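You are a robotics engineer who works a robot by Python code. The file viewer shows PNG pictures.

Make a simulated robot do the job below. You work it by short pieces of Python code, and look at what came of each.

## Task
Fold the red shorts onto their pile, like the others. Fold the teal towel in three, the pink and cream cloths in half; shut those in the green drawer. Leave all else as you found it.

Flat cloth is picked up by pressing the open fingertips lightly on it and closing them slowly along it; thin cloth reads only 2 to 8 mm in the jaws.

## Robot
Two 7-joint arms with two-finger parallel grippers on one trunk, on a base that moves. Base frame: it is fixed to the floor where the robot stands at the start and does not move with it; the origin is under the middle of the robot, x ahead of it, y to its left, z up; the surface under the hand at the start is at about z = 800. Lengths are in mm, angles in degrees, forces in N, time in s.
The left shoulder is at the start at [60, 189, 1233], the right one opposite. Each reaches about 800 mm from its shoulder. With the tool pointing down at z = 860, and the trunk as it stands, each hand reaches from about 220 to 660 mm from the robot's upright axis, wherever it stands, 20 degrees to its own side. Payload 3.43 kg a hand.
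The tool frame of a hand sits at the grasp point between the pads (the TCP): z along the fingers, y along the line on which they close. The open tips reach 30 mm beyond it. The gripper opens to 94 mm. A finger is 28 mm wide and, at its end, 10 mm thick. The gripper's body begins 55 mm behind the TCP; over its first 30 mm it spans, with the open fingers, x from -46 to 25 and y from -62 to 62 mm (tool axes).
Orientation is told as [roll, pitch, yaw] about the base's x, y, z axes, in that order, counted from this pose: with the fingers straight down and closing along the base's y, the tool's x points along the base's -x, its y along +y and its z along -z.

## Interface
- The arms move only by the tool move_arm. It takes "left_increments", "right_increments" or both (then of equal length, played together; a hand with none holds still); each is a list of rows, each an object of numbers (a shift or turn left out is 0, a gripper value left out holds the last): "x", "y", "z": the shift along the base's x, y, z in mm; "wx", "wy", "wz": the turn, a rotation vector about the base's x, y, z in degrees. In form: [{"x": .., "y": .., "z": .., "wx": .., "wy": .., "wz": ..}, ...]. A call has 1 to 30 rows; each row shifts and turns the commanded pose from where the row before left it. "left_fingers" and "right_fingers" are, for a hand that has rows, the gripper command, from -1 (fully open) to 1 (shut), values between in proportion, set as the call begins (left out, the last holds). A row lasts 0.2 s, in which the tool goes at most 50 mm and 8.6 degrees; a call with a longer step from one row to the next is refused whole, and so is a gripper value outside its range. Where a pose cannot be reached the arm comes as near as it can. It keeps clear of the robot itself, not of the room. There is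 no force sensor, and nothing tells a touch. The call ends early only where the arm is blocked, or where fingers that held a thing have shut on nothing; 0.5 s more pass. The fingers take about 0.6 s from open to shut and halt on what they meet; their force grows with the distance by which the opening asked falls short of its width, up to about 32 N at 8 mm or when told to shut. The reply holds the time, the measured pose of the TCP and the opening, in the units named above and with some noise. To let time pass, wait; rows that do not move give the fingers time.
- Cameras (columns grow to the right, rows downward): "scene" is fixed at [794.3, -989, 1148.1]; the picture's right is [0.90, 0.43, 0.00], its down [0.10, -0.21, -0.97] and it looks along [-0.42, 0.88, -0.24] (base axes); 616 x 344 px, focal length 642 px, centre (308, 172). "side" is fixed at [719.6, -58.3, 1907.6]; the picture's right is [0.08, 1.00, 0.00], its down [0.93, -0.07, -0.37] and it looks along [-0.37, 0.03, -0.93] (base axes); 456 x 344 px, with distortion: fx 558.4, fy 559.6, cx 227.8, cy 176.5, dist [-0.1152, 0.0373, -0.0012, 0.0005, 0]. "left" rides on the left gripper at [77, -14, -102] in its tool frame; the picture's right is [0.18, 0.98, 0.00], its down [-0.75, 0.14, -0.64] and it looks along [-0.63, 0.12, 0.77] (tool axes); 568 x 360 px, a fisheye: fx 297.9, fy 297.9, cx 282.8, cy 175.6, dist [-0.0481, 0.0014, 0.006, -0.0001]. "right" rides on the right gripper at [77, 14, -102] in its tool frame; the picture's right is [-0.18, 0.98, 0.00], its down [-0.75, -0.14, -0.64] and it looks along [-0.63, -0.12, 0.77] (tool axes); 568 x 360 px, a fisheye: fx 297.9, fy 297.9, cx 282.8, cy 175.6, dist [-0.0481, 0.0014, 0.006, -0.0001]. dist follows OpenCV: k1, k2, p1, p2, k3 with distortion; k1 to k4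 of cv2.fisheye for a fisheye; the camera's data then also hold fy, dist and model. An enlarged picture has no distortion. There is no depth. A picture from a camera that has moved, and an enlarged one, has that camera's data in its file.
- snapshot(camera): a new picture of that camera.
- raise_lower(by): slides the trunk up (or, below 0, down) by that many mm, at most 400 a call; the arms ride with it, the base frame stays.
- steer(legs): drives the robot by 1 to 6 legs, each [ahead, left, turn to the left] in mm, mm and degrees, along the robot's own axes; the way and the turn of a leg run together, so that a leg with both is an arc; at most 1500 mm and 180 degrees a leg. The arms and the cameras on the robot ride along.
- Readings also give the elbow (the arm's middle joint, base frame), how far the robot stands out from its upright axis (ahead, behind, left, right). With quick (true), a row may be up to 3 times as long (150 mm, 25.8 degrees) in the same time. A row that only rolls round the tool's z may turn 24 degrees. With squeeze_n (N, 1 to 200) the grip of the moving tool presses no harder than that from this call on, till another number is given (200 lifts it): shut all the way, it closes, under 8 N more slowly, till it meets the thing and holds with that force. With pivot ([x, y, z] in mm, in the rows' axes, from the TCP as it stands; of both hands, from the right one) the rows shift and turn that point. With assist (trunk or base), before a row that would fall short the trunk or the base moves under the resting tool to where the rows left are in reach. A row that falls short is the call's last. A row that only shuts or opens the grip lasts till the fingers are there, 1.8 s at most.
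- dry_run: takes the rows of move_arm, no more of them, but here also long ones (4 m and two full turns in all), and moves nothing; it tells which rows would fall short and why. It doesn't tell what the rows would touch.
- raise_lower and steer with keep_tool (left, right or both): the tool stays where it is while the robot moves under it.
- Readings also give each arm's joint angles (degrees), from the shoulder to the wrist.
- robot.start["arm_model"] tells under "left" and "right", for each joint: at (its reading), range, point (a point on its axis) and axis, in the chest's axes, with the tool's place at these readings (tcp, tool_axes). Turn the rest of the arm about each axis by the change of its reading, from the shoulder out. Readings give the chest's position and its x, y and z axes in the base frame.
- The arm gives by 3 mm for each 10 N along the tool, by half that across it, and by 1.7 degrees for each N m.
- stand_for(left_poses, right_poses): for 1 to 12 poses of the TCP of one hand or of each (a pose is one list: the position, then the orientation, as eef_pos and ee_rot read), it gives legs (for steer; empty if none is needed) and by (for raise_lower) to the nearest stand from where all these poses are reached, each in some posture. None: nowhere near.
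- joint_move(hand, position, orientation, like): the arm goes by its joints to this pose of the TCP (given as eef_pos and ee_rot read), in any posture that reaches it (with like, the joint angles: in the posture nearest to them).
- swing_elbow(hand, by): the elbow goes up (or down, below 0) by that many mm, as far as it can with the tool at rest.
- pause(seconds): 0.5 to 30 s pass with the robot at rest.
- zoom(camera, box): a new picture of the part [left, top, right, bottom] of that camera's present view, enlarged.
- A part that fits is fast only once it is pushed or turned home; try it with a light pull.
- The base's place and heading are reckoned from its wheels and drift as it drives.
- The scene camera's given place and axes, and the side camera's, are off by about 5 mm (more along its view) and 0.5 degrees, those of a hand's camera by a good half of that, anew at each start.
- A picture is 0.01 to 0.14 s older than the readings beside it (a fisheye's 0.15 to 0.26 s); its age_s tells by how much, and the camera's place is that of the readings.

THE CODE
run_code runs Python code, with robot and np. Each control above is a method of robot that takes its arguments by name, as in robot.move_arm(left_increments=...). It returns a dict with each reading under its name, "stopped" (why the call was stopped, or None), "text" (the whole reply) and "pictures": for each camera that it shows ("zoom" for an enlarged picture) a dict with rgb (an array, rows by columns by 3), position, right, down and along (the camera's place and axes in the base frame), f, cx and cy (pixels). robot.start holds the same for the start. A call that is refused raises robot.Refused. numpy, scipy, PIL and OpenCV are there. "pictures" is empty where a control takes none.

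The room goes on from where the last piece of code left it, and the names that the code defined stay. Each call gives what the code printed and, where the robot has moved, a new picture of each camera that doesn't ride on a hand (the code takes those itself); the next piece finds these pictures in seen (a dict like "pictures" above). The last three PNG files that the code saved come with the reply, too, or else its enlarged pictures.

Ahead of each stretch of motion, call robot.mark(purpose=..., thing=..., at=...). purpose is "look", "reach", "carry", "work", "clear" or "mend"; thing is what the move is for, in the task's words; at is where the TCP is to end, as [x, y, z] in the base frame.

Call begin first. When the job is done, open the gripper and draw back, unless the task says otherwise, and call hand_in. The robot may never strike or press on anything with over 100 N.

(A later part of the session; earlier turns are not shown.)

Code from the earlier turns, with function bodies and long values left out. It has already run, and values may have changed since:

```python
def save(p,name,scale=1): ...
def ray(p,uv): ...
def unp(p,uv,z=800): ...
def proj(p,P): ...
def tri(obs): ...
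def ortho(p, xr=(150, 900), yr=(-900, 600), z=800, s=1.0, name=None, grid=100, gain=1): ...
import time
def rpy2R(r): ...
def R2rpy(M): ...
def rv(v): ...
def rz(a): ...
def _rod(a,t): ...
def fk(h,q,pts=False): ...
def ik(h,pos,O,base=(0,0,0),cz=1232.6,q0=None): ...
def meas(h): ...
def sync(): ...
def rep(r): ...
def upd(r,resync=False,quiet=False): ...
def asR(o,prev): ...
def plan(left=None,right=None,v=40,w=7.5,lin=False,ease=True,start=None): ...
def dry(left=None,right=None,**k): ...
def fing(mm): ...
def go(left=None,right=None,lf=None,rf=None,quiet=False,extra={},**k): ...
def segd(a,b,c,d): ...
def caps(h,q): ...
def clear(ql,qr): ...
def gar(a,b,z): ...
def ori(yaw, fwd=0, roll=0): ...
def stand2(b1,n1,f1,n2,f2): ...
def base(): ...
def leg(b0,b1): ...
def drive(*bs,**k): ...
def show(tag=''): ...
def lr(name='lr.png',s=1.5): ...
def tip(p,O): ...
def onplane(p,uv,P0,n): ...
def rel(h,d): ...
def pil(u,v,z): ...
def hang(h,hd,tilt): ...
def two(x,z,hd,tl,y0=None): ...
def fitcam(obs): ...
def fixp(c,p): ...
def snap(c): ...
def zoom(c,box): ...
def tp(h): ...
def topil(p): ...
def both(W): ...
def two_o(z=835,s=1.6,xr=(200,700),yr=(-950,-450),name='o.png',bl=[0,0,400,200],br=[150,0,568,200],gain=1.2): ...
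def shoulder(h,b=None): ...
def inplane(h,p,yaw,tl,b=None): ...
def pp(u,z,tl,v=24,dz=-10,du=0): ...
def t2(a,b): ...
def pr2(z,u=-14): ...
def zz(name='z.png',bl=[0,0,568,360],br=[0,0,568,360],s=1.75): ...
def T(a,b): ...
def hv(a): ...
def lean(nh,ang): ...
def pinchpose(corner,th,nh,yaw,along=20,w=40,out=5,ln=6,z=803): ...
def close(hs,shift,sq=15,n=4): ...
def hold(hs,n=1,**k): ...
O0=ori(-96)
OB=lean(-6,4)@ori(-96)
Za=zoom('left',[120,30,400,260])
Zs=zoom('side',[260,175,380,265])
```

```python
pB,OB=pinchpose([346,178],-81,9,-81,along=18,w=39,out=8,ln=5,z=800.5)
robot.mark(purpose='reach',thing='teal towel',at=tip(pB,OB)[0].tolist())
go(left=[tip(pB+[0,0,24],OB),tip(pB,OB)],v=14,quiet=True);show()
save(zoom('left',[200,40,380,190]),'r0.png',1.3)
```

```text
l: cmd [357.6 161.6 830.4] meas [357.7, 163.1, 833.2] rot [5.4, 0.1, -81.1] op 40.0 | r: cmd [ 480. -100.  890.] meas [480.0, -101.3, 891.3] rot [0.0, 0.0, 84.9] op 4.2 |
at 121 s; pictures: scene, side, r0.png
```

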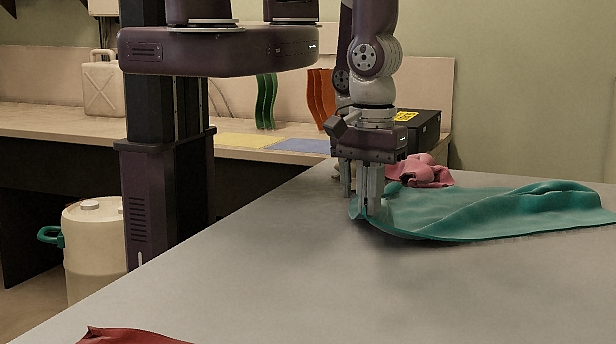

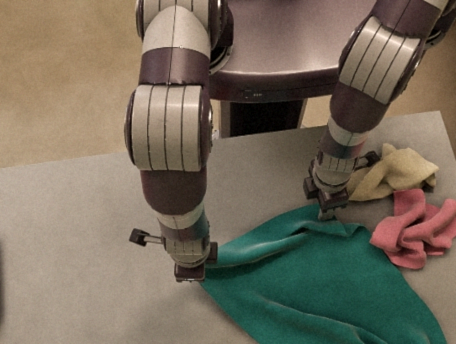

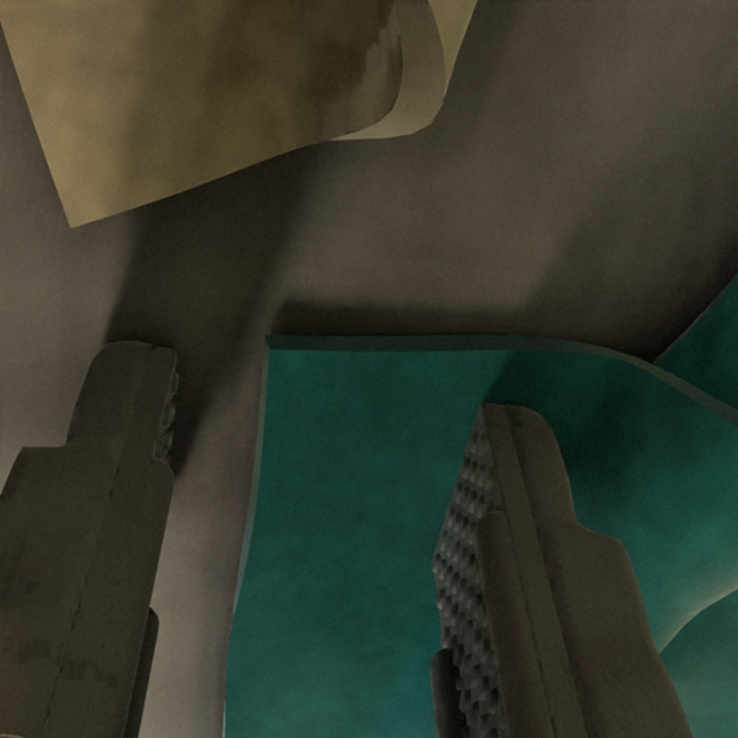

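```python
robot.mark(purpose='work',thing='teal towel',at=tip(pB,OB)[0].tolist())
close(['left'],{'left':9*hv(9)},n=3,sq=25)
save(zoom('left',[200,40,380,190]),'r.png',1.3)
```

```text
closed l: cmd [366.5 163.  830.4] meas [366.9, 164.2, 833.3] rot [5.2, -0.2, -80.9] op 7.6 | r: cmd [ 480. -100.  890.] meas [480.2, -101.6, 891.1] rot [0.0, -0.1, 84.9] op 4.2 |
at 122 s; pictures: scene, side, r.png
```

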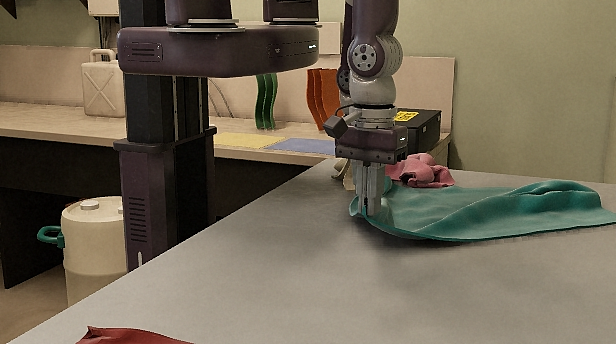

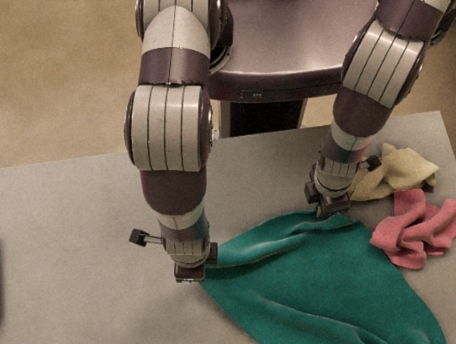

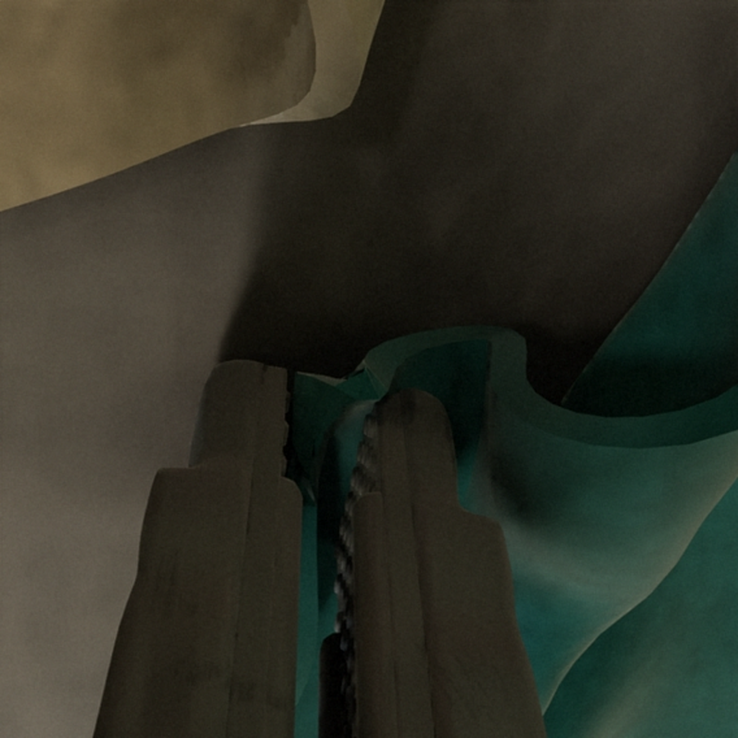

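```python
SEP=292
def pair(c,z,tl,hd=4.,sep=None,dzl=0):
    sep=SEP if sep is None else sep
    c=np.array([c[0],c[1],z],float);n=hv(hd+90)
    pl=c+n*sep/2+[0,0,dzl];pr=c-n*sep/2
    return tip(pl,inplane('left',pl,hd-90,tl)),tip(pr,inplane('right',pr,hd+90,tl))
hold(['left'],left_fingers=1,squeeze_n=200);show()
W=[(tip([385,165,850],ori(-80,0)),tip([478,-103,880],ori(92,0))),pair((460,28),950,3,hd=10),pair((510,28),1120,14,hd=5)]
W2=[pair((520,28),1250,24),pair((520,28),1345,34)]
r=dry(**both(W+W2),v=35)
if 'every row' in r['text']:
    robot.mark(purpose='carry',thing='teal towel',at=W2[-1][1][0].tolist())
    go(**both(W),v=35)
    lr();save(snap('scene'),'c.png',2)
```

```text
l: cmd [366.5 163.  830.4] meas [366.7, 164.0, 833.2] rot [5.3, 0.1, -80.9] op 7.6 | r: cmd [ 480. -100.  890.] meas [480.3, -101.4, 891.0] rot [0.0, 0.0, 84.9] op 4.2 |
18 rows: every row is in reach
t 126.6 stop None base [92.4, 112.6, 4.7] cz 1235.2
  left [490.8, 177.3, 1148.3] [12.7, -5.9, -85.8] open 4.8 q [-24.3, 20.9, -8.6, 127.3, 0.4, 26.4, -66.0]
  right [516.3, -116.3, 1149.7] [-13.5, 2.8, 94.7] open 4.2 q [12.0, 6.2, 12.1, 121.3, 0.2, 26.5, -102.4]
at 127 s; pictures: scene, side, lr.png, c.png
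```

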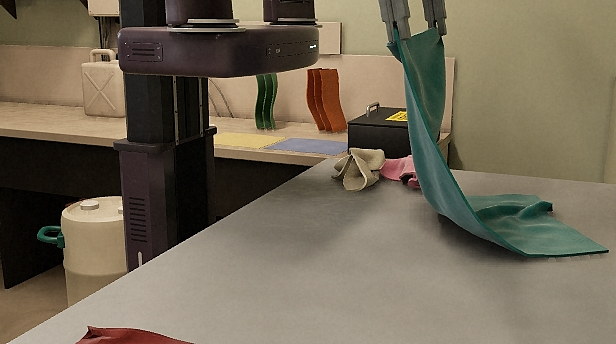

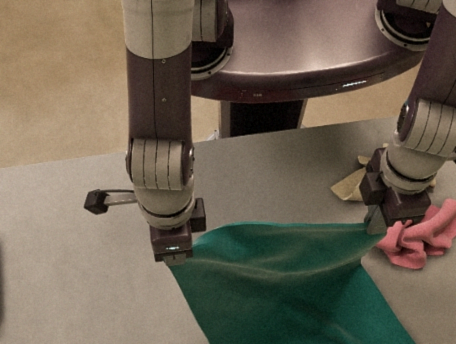

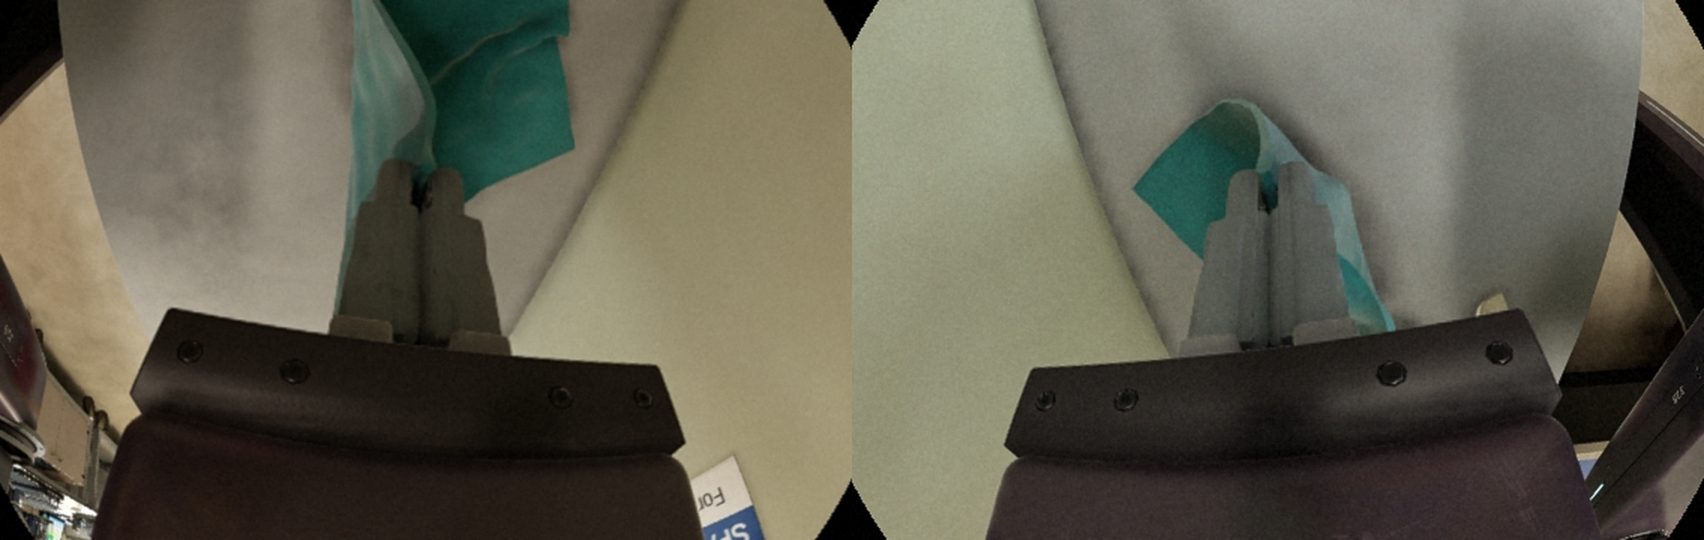

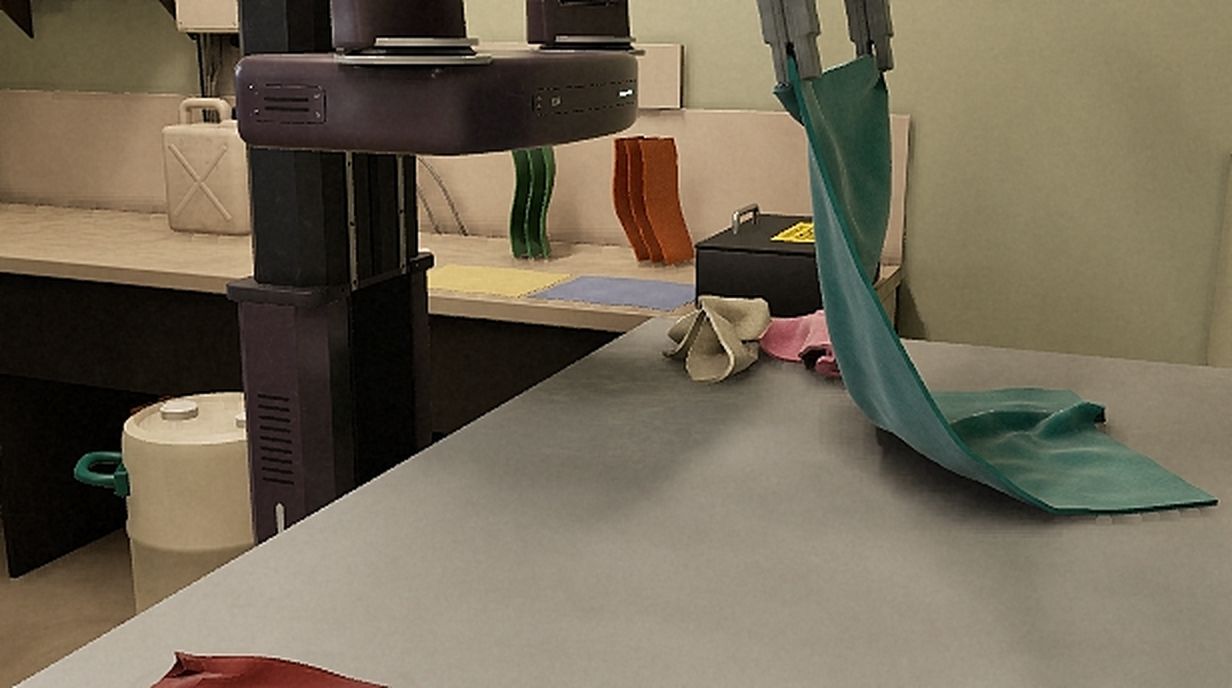

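```python
save(zoom('scene',[370,0,470,70]),'c.png',2)
save(zoom('side',[150,190,410,290]),'s.png',3)
save(zoom('left',[220,60,340,160]),'l.png',1.3)
```

```text
at 127 s; pictures: c.png, s.png, l.png
```

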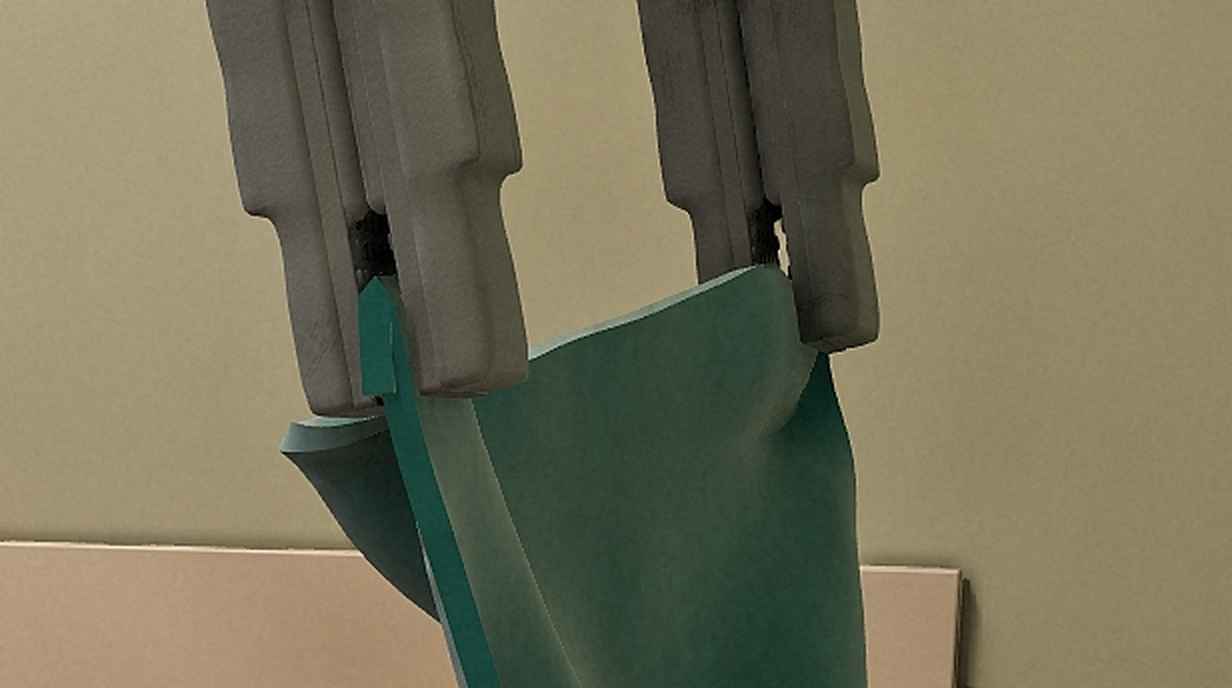

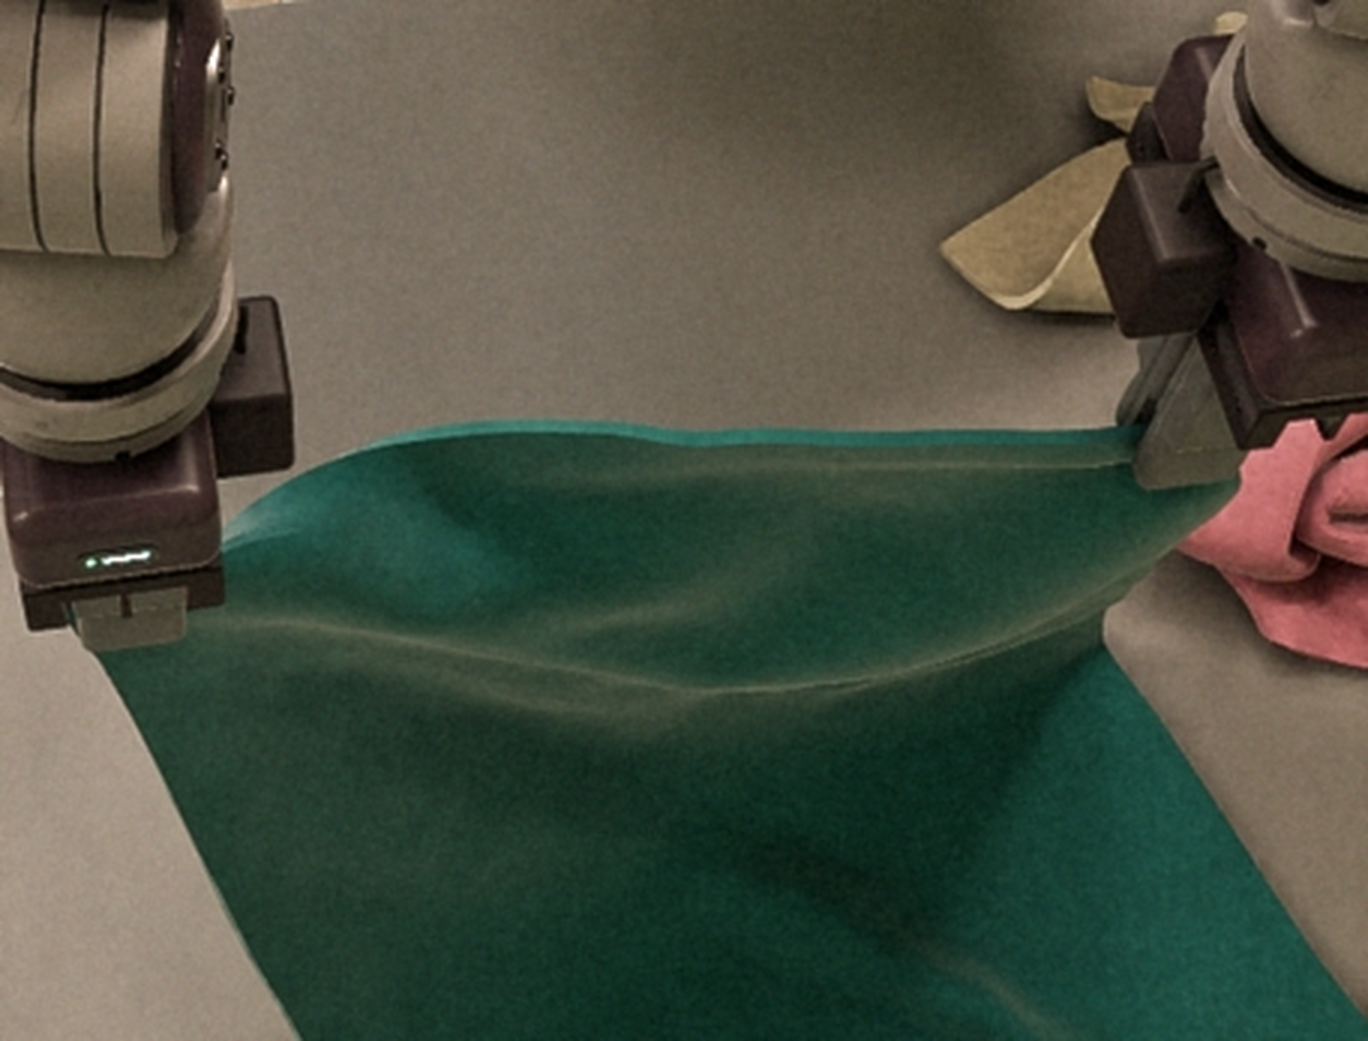

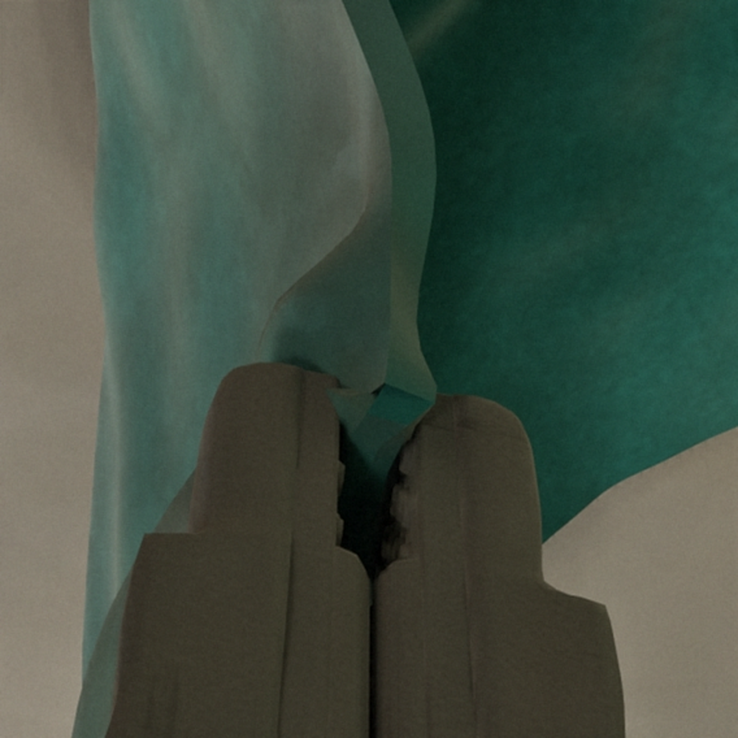

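```python
SEP=301
W2=[pair((525,28),1250,26),pair((525,28),1365,40)]
r=dry(**both(W2),v=35)
if 'every row' in r['text']:
    go(**both(W2),v=35)
    time.sleep(1.5)
    lr();Cc=snap('scene');save(Cc,'c.png',2)
```

```text
8 rows: every row is in reach
t 129.7 stop None base [92.4, 112.6, 4.7] cz 1235.2
  left [496.6, 186.4, 1387.3] [37.6, -14.4, -90.9] open 5.0 q [-22.4, -1.0, -19.2, 119.6, 1.2, 40.7, -69.0]
  right [517.2, -119.5, 1388.1] [-39.3, 7.7, 91.1] open 4.2 q [12.1, -14.4, -2.1, 115.0, -0.8, 41.7, -100.8]
at 134 s; pictures: scene, side, lr.png, c.png
```

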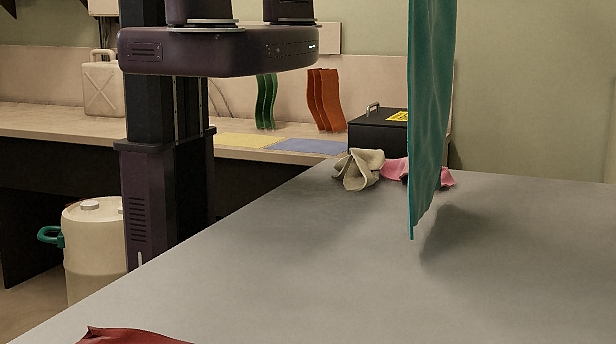

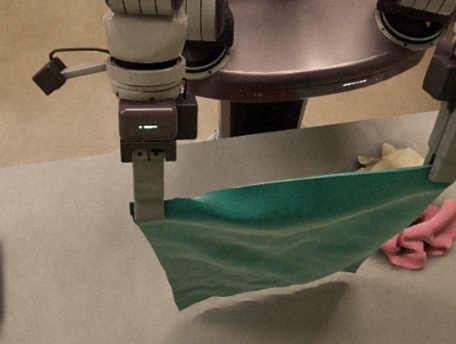

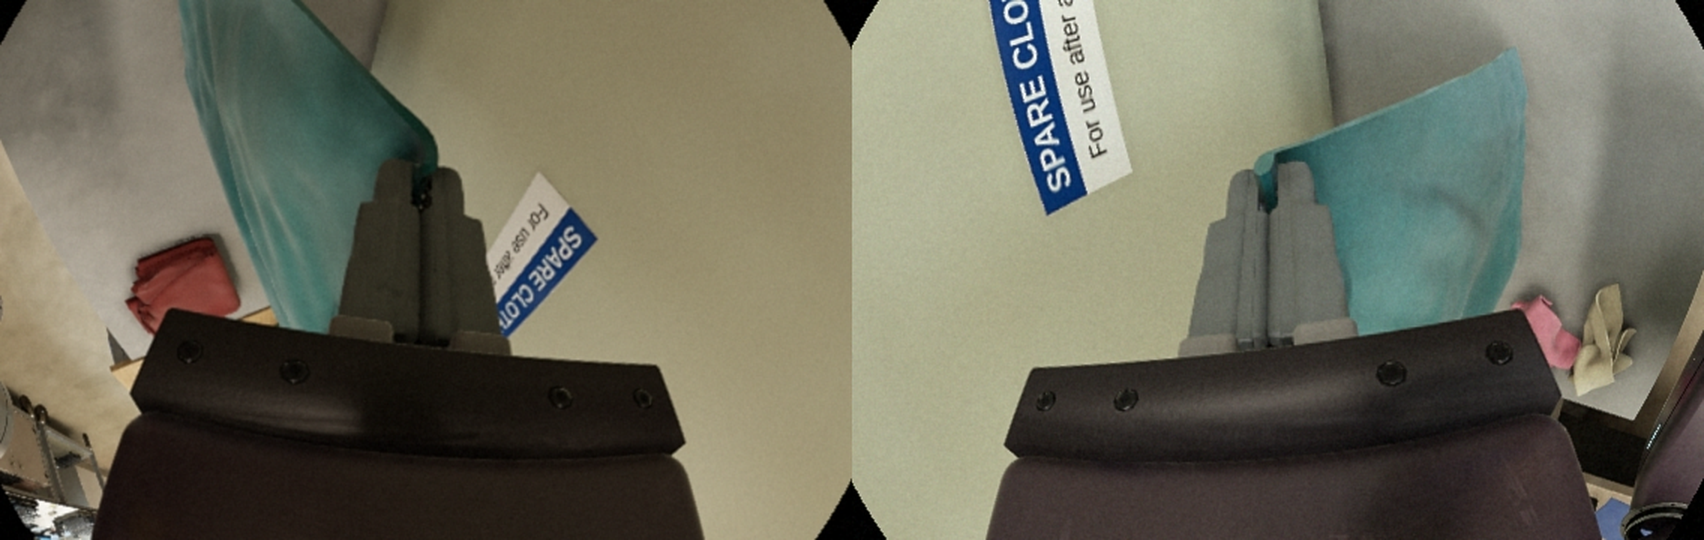

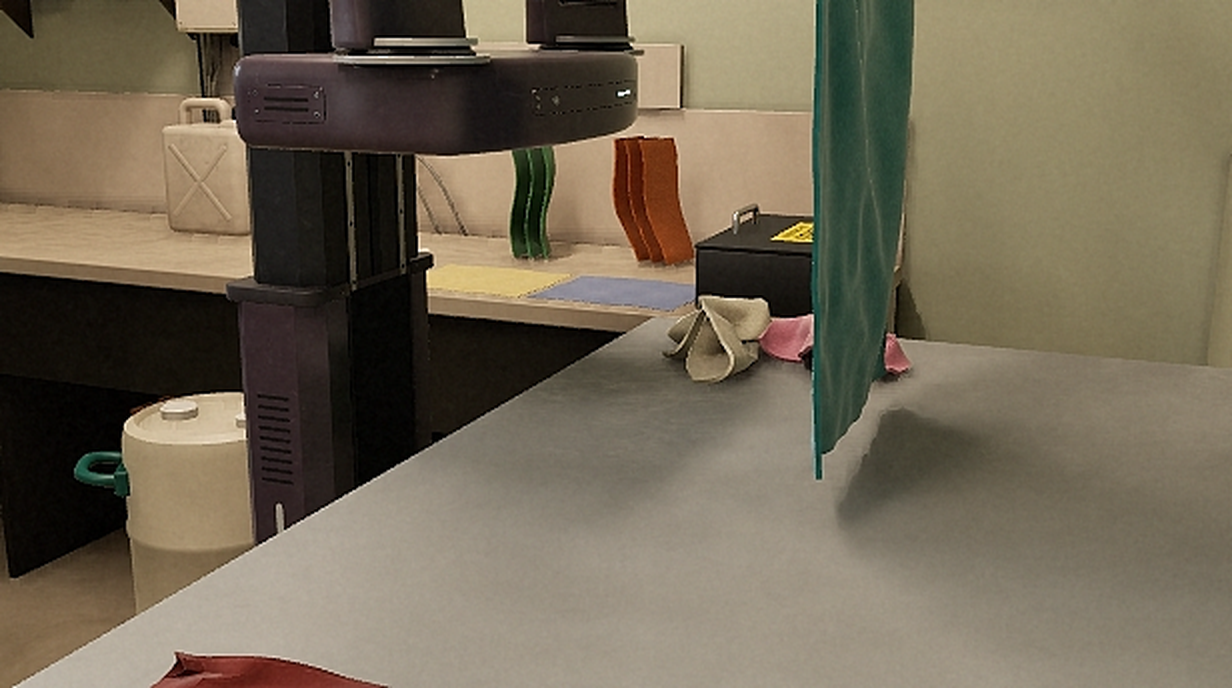

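```python
Ss=snap('side');Rr=snap('right')
print(tri([(Cc,(819/2,479/2)),(Ss,(180,310))]),tri([(Cc,(819/2,479/2)),(Rr,((1513-852)/1.5,48/1.5))]))
print(tp('left'),tp('right'),unp(Ss,[[357,272]],838))
```

```text
(array([ 562.1, -139.7,  839.7]), [0.9597467550428479, 0.9597467550428528]) (array([ 559.7, -128.9,  836.3]), [1.625020340603084, 1.6250203406030734])
[ 514.8  180.2 1364.3] [ 536.3 -122.2 1365.1] [518.3 206.8 838. ]
at 139 s; pictures: none, as the robot has not moved
```

```python
robot.mark(purpose='carry',thing='teal towel',at=[560,-360,850])
drive((-25,-150,4))
time.sleep(2.0)
c0=(tp('left')+tp('right'))/2;print(c0)
def ax(x,y0=None):  # point on the lay line at table-frame depth x
    return (x,YC+(x-400)*np.tan(np.radians(4)))
YC=-215
W=[pair(ax(300),1345,48)]
W2=[pair(ax(335),1320,45),pair(ax(420),1262,40),pair(ax(560),1130,35),pair(ax(715),985,35)]
W3=[pair(ax(690),955,30),pair(ax(610),870,22),pair(ax(560),815,18)]
r=dry(**both(W+W2+W3),v=35)
```

```text
legs [[-137.0, -252.9, -0.7]]
t 141.8 stop None base [-25.5, -138.5, 4.5] cz 1235.3
  left [378.2, -68.6, 1387.7] [37.6, -14.3, -91.2] open 5.0 q [-22.5, -1.0, -19.2, 119.6, 1.0, 40.8, -68.8]
  right [397.4, -374.2, 1388.6] [-39.3, 7.6, 90.8] open 4.2 q [12.2, -14.5, -2.1, 115.0, -0.7, 41.7, -100.9]
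[ 406.4 -225.9 1365.1]
27 rows: left hand would fall short: row 3, 4 (row 3: joint 2, 3 at its end (1 is at the shoulder); short by 6.0 mm and 1.0 degrees; another posture of the arm reaches the last pose; with assist the robot looks for a place from which the rows are in reach)
right hand would fall short: row 2, 3, 4 (row 2: joint 2, 3 at its end (1 is at the shoulder); short by 8.0 mm and 0.0 degrees; another posture of the arm reaches the last pose; with assist the robot looks for a place from which the rows are in reach)
at 145 s; pictures: scene, side
```

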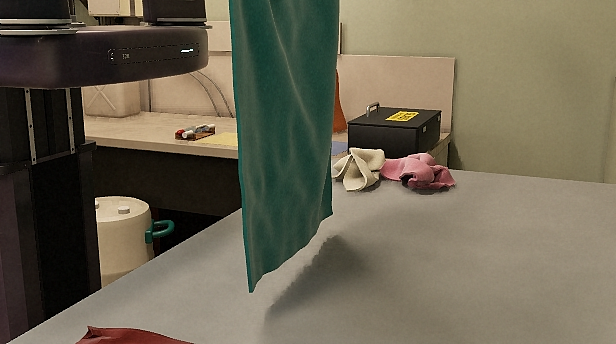

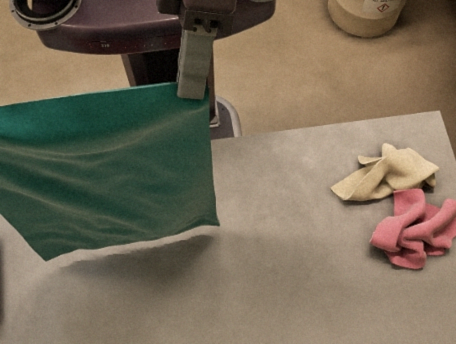

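```python
YC=-224
for x0,tl in((335,36),(345,38),(360,38)):
    W=[pair(ax(x0),1342,tl)]
    W2=[pair(ax(x0+35),1320,tl),pair(ax(x0+120),1262,38),pair(ax(x0+260),1130,38),pair(ax(x0+415),985,40)]
    W3=[pair(ax(x0+390),955,36),pair(ax(x0+310),870,25),pair(ax(x0+260),815,20)]
    print(x0,end=' ');r=dry(**both(W+W2+W3),v=35)
```

```text
335 26 rows: every row is in reach
345 25 rows: every row is in reach
360 25 rows: left hand would fall short: row 18 (row 18: the arm is stretched; short by 27.0 mm and 0.0 degrees; another posture of the arm reaches the last pose; with assist the robot looks for a place from which the rows are in reach)
at 150 s; pictures: scene, side
```

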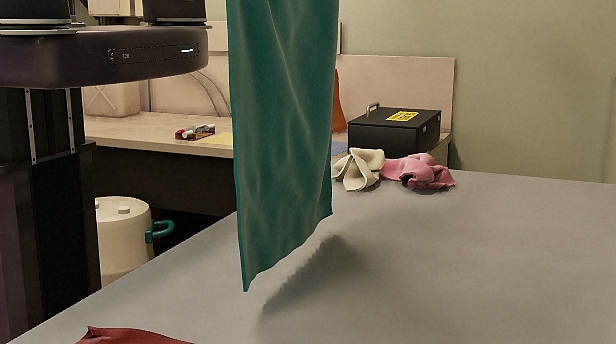

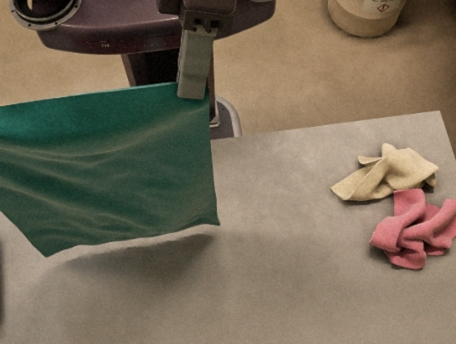

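```python
go(**both([pair(ax(333),1342,36)]),v=20,quiet=True)
time.sleep(1.0)
W2=[pair(ax(370),1322,36),pair(ax(440),1272,37),pair(ax(540),1180,38),pair(ax(680),1040,39)]
go(**both(W2),v=30)
Ss=snap('side');ortho(Ss,xr=(200,640),yr=(-480,20),z=803,s=2,grid=50,name='o.png',gain=1.2)
Zl,Zr=two_o(z=804,xr=(250,800),yr=(-450,0),s=1.6,name='o2.png',bl=[0,0,400,250],br=[168,0,568,250])
```

```text
t 161.6 stop None base [-25.5, -138.5, 4.5] cz 1235.2
  left [653.1, -50.4, 1061.9] [37.9, -8.6, -88.8] open 5.0 q [-13.6, 59.6, -5.0, 77.4, 2.4, 9.1, -79.0]
  right [673.5, -352.9, 1062.3] [-38.6, 4.6, 92.3] open 4.2 q [6.9, 54.7, -0.5, 81.1, -6.6, 5.8, -90.0]
at 162 s; pictures: scene, side, o.png, o2.png
```

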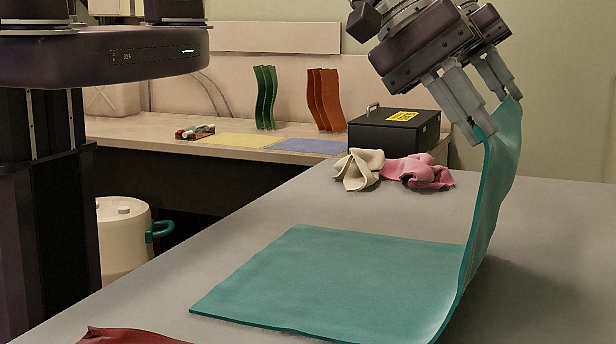

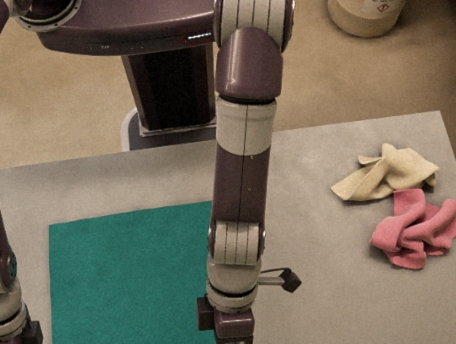

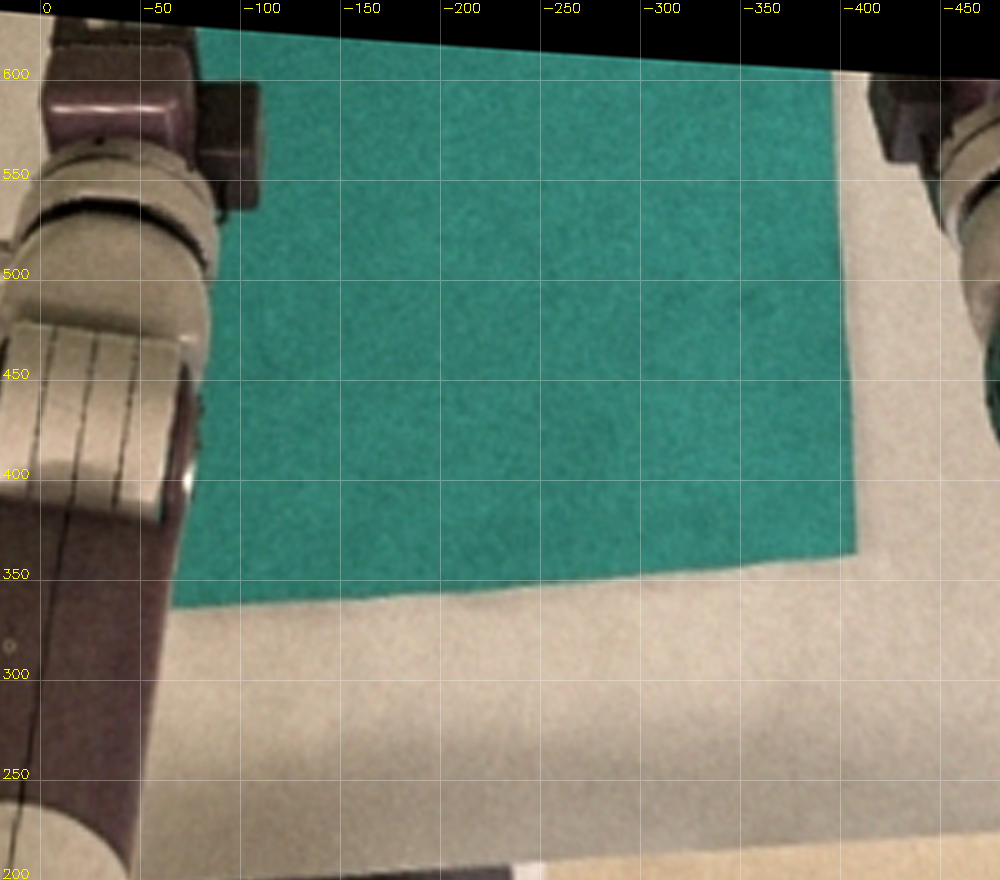

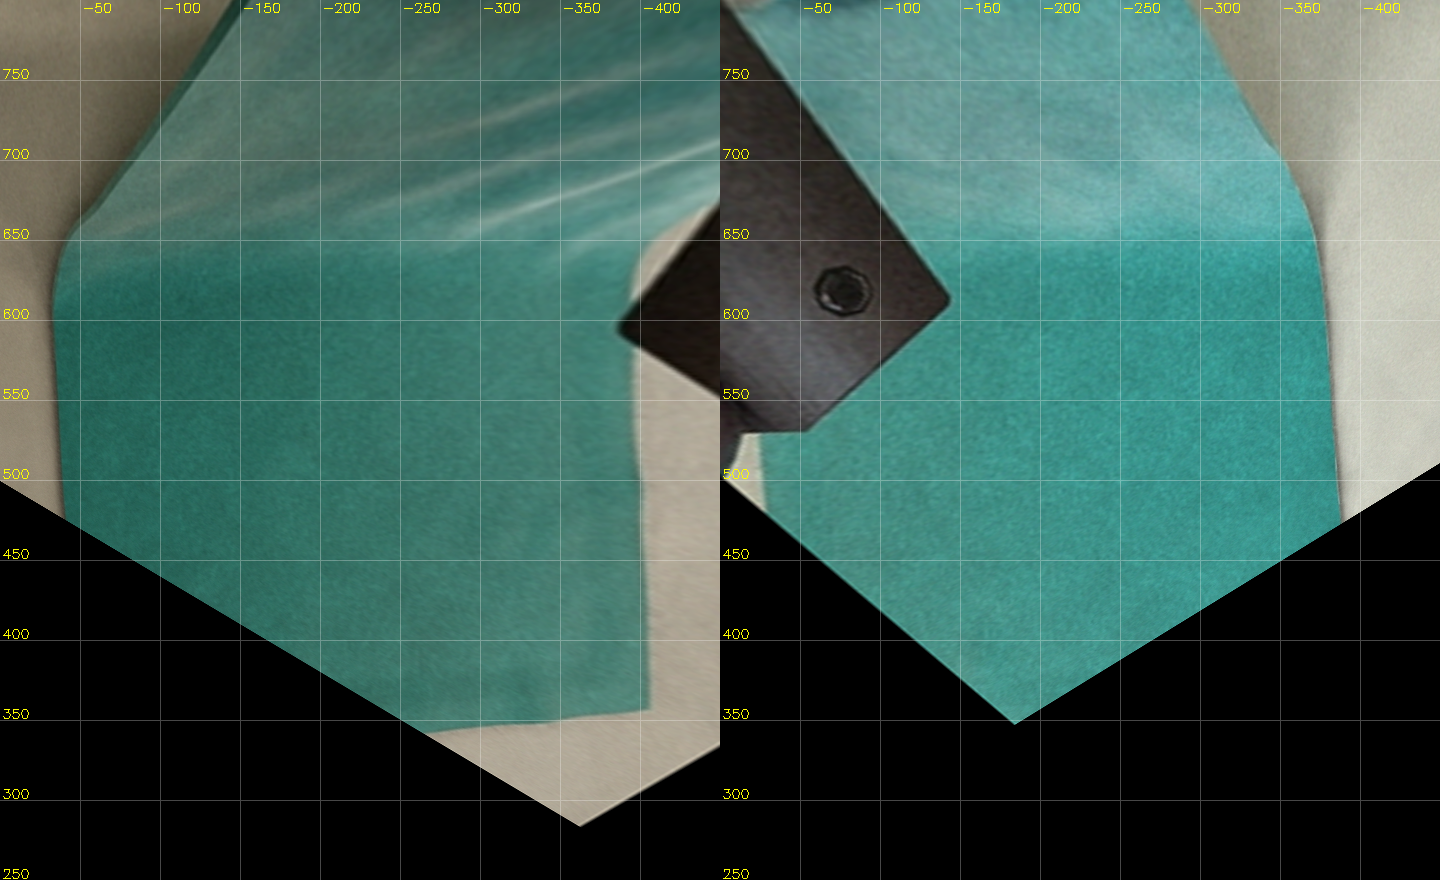

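```python
W3=[pair(ax(742),968,40),pair(ax(716),934,36),pair(ax(645),862,22),pair(ax(598),826,12),pair(ax(571),816,8)]
r=dry(**both(W3),v=25)
if 'every row' in r['text']:
    robot.mark(purpose='work',thing='teal towel',at=W3[-1][1][0].tolist())
    go(**both(W3),v=25)
    Zl,Zr=two_o(z=808,xr=(300,800),yr=(-450,0),s=1.8,name='o2.png',bl=[0,0,568,250],br=[0,0,568,250])
    save(zoom('scene',[170,200,560,344]),'c.png',2.2)
```

```text
14 rows: every row is in reach
t 165.2 stop None base [-25.5, -138.5, 4.5] cz 1235.2
  left [557.1, -60.4, 845.4] [7.8, -2.3, -85.9] open 4.8 q [-16.4, 84.1, -1.1, 57.7, 0.0, 31.1, -74.0]
  right [577.8, -361.2, 844.4] [-8.0, 1.3, 93.9] open 4.2 q [8.5, 79.2, 2.6, 63.9, -0.4, 26.0, -97.6]
at 165 s; pictures: scene, side, o2.png, c.png
```

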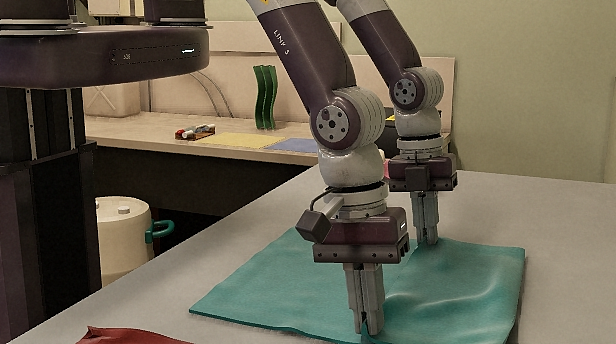

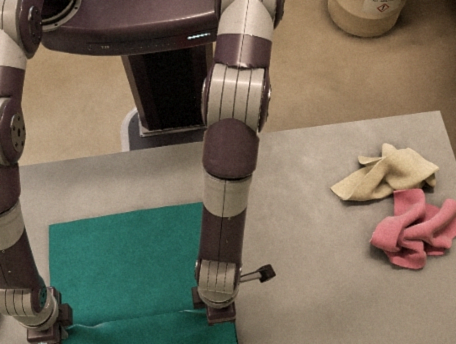

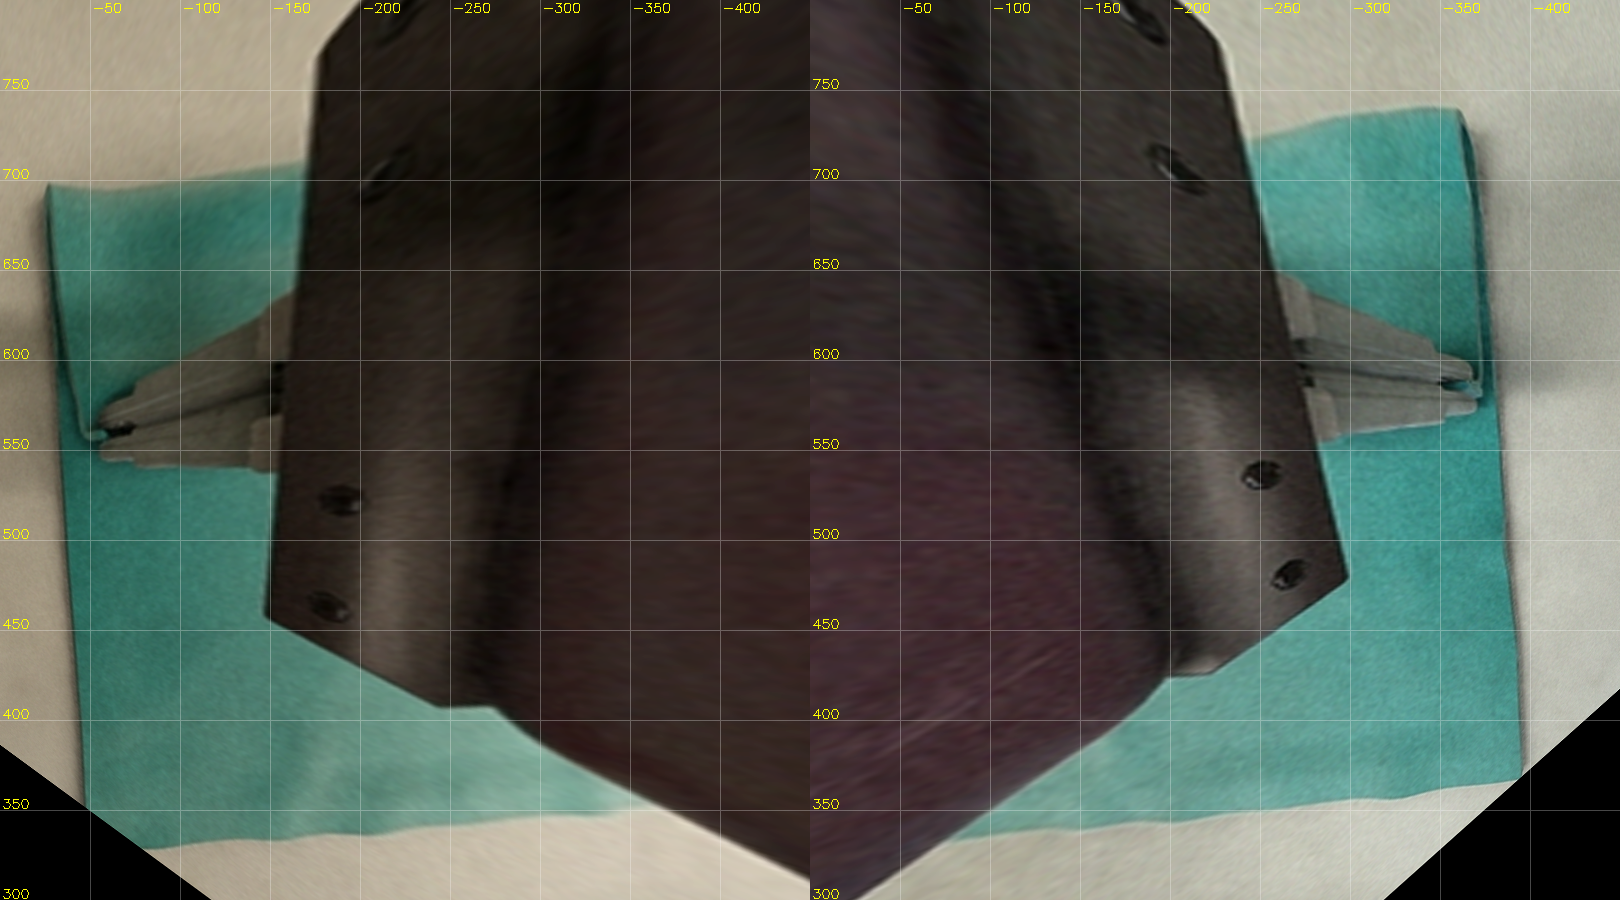

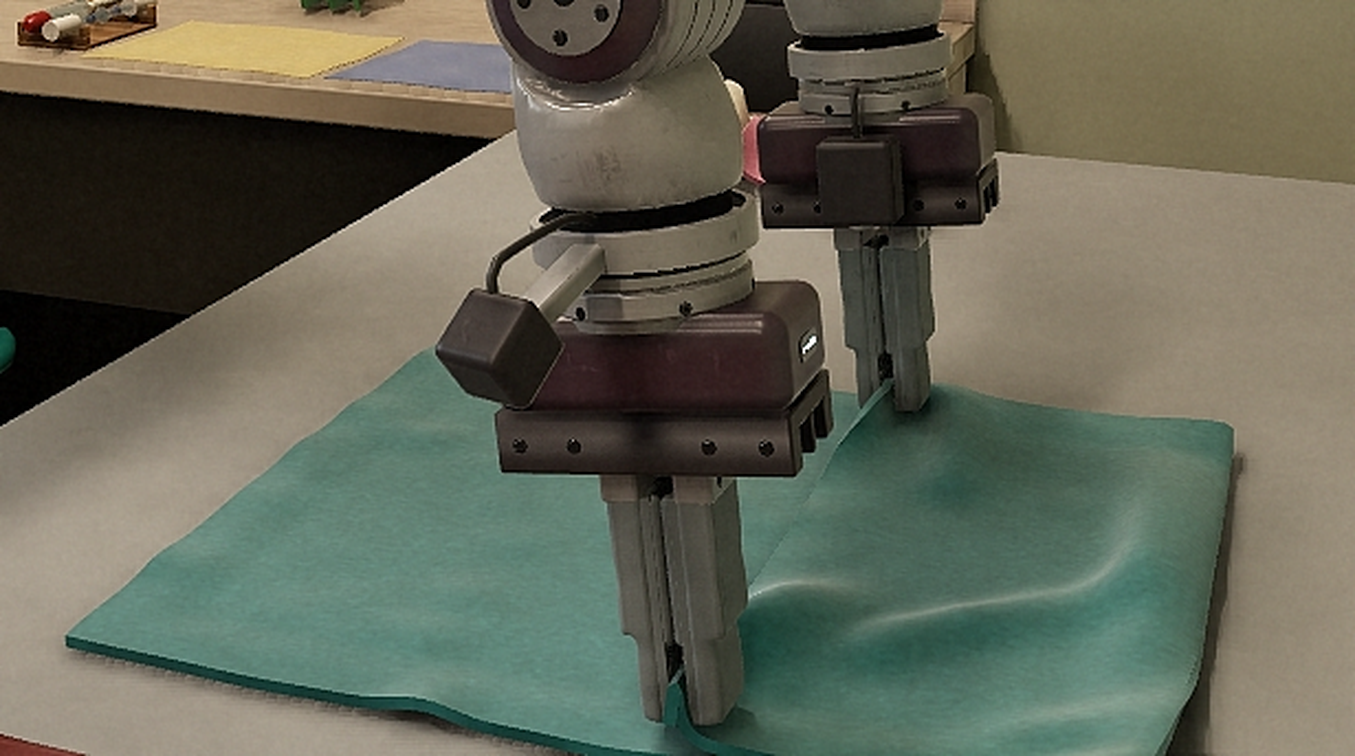

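```python
go(left=[rel('left',[-1,13,0])],right=[rel('right',[1,-6,0])],v=10,quiet=True)
robot.mark(purpose='clear',thing='teal towel',at=[480,-365,900])
go(left=[rel('left',[0,0,1])],right=[rel('right',[0,0,1])],lf=40,rf=40,quiet=True)
OL=lean(4,5)@ori(-86);OR=lean(4,5)@ori(94)
go(left=[rel('left',[-6,0,35]),tip([500,-55,895],OL)],right=[rel('right',[-6,0,35]),tip([525,-372,895],OR)],v=35)
Zl,Zr=two_o(z=806,xr=(300,800),yr=(-450,0),s=1.8,name='o2.png',bl=[0,0,568,250],br=[0,0,568,250])
save(zoom('scene',[170,200,560,344]),'c.png',2.2)
```

```text
t 168.7 stop None base [-25.5, -138.5, 4.5] cz 1235.1
  left [498.5, -54.1, 924.3] [5.1, -0.1, -85.9] open 39.8 q [-17.6, 61.7, 5.1, 81.5, -3.1, 26.8, -70.1]
  right [522.7, -371.5, 924.8] [-5.0, 0.0, 94.0] open 40.3 q [10.6, 58.7, 7.6, 84.6, 2.1, 24.1, -102.0]
at 169 s; pictures: scene, side, o2.png, c.png
```

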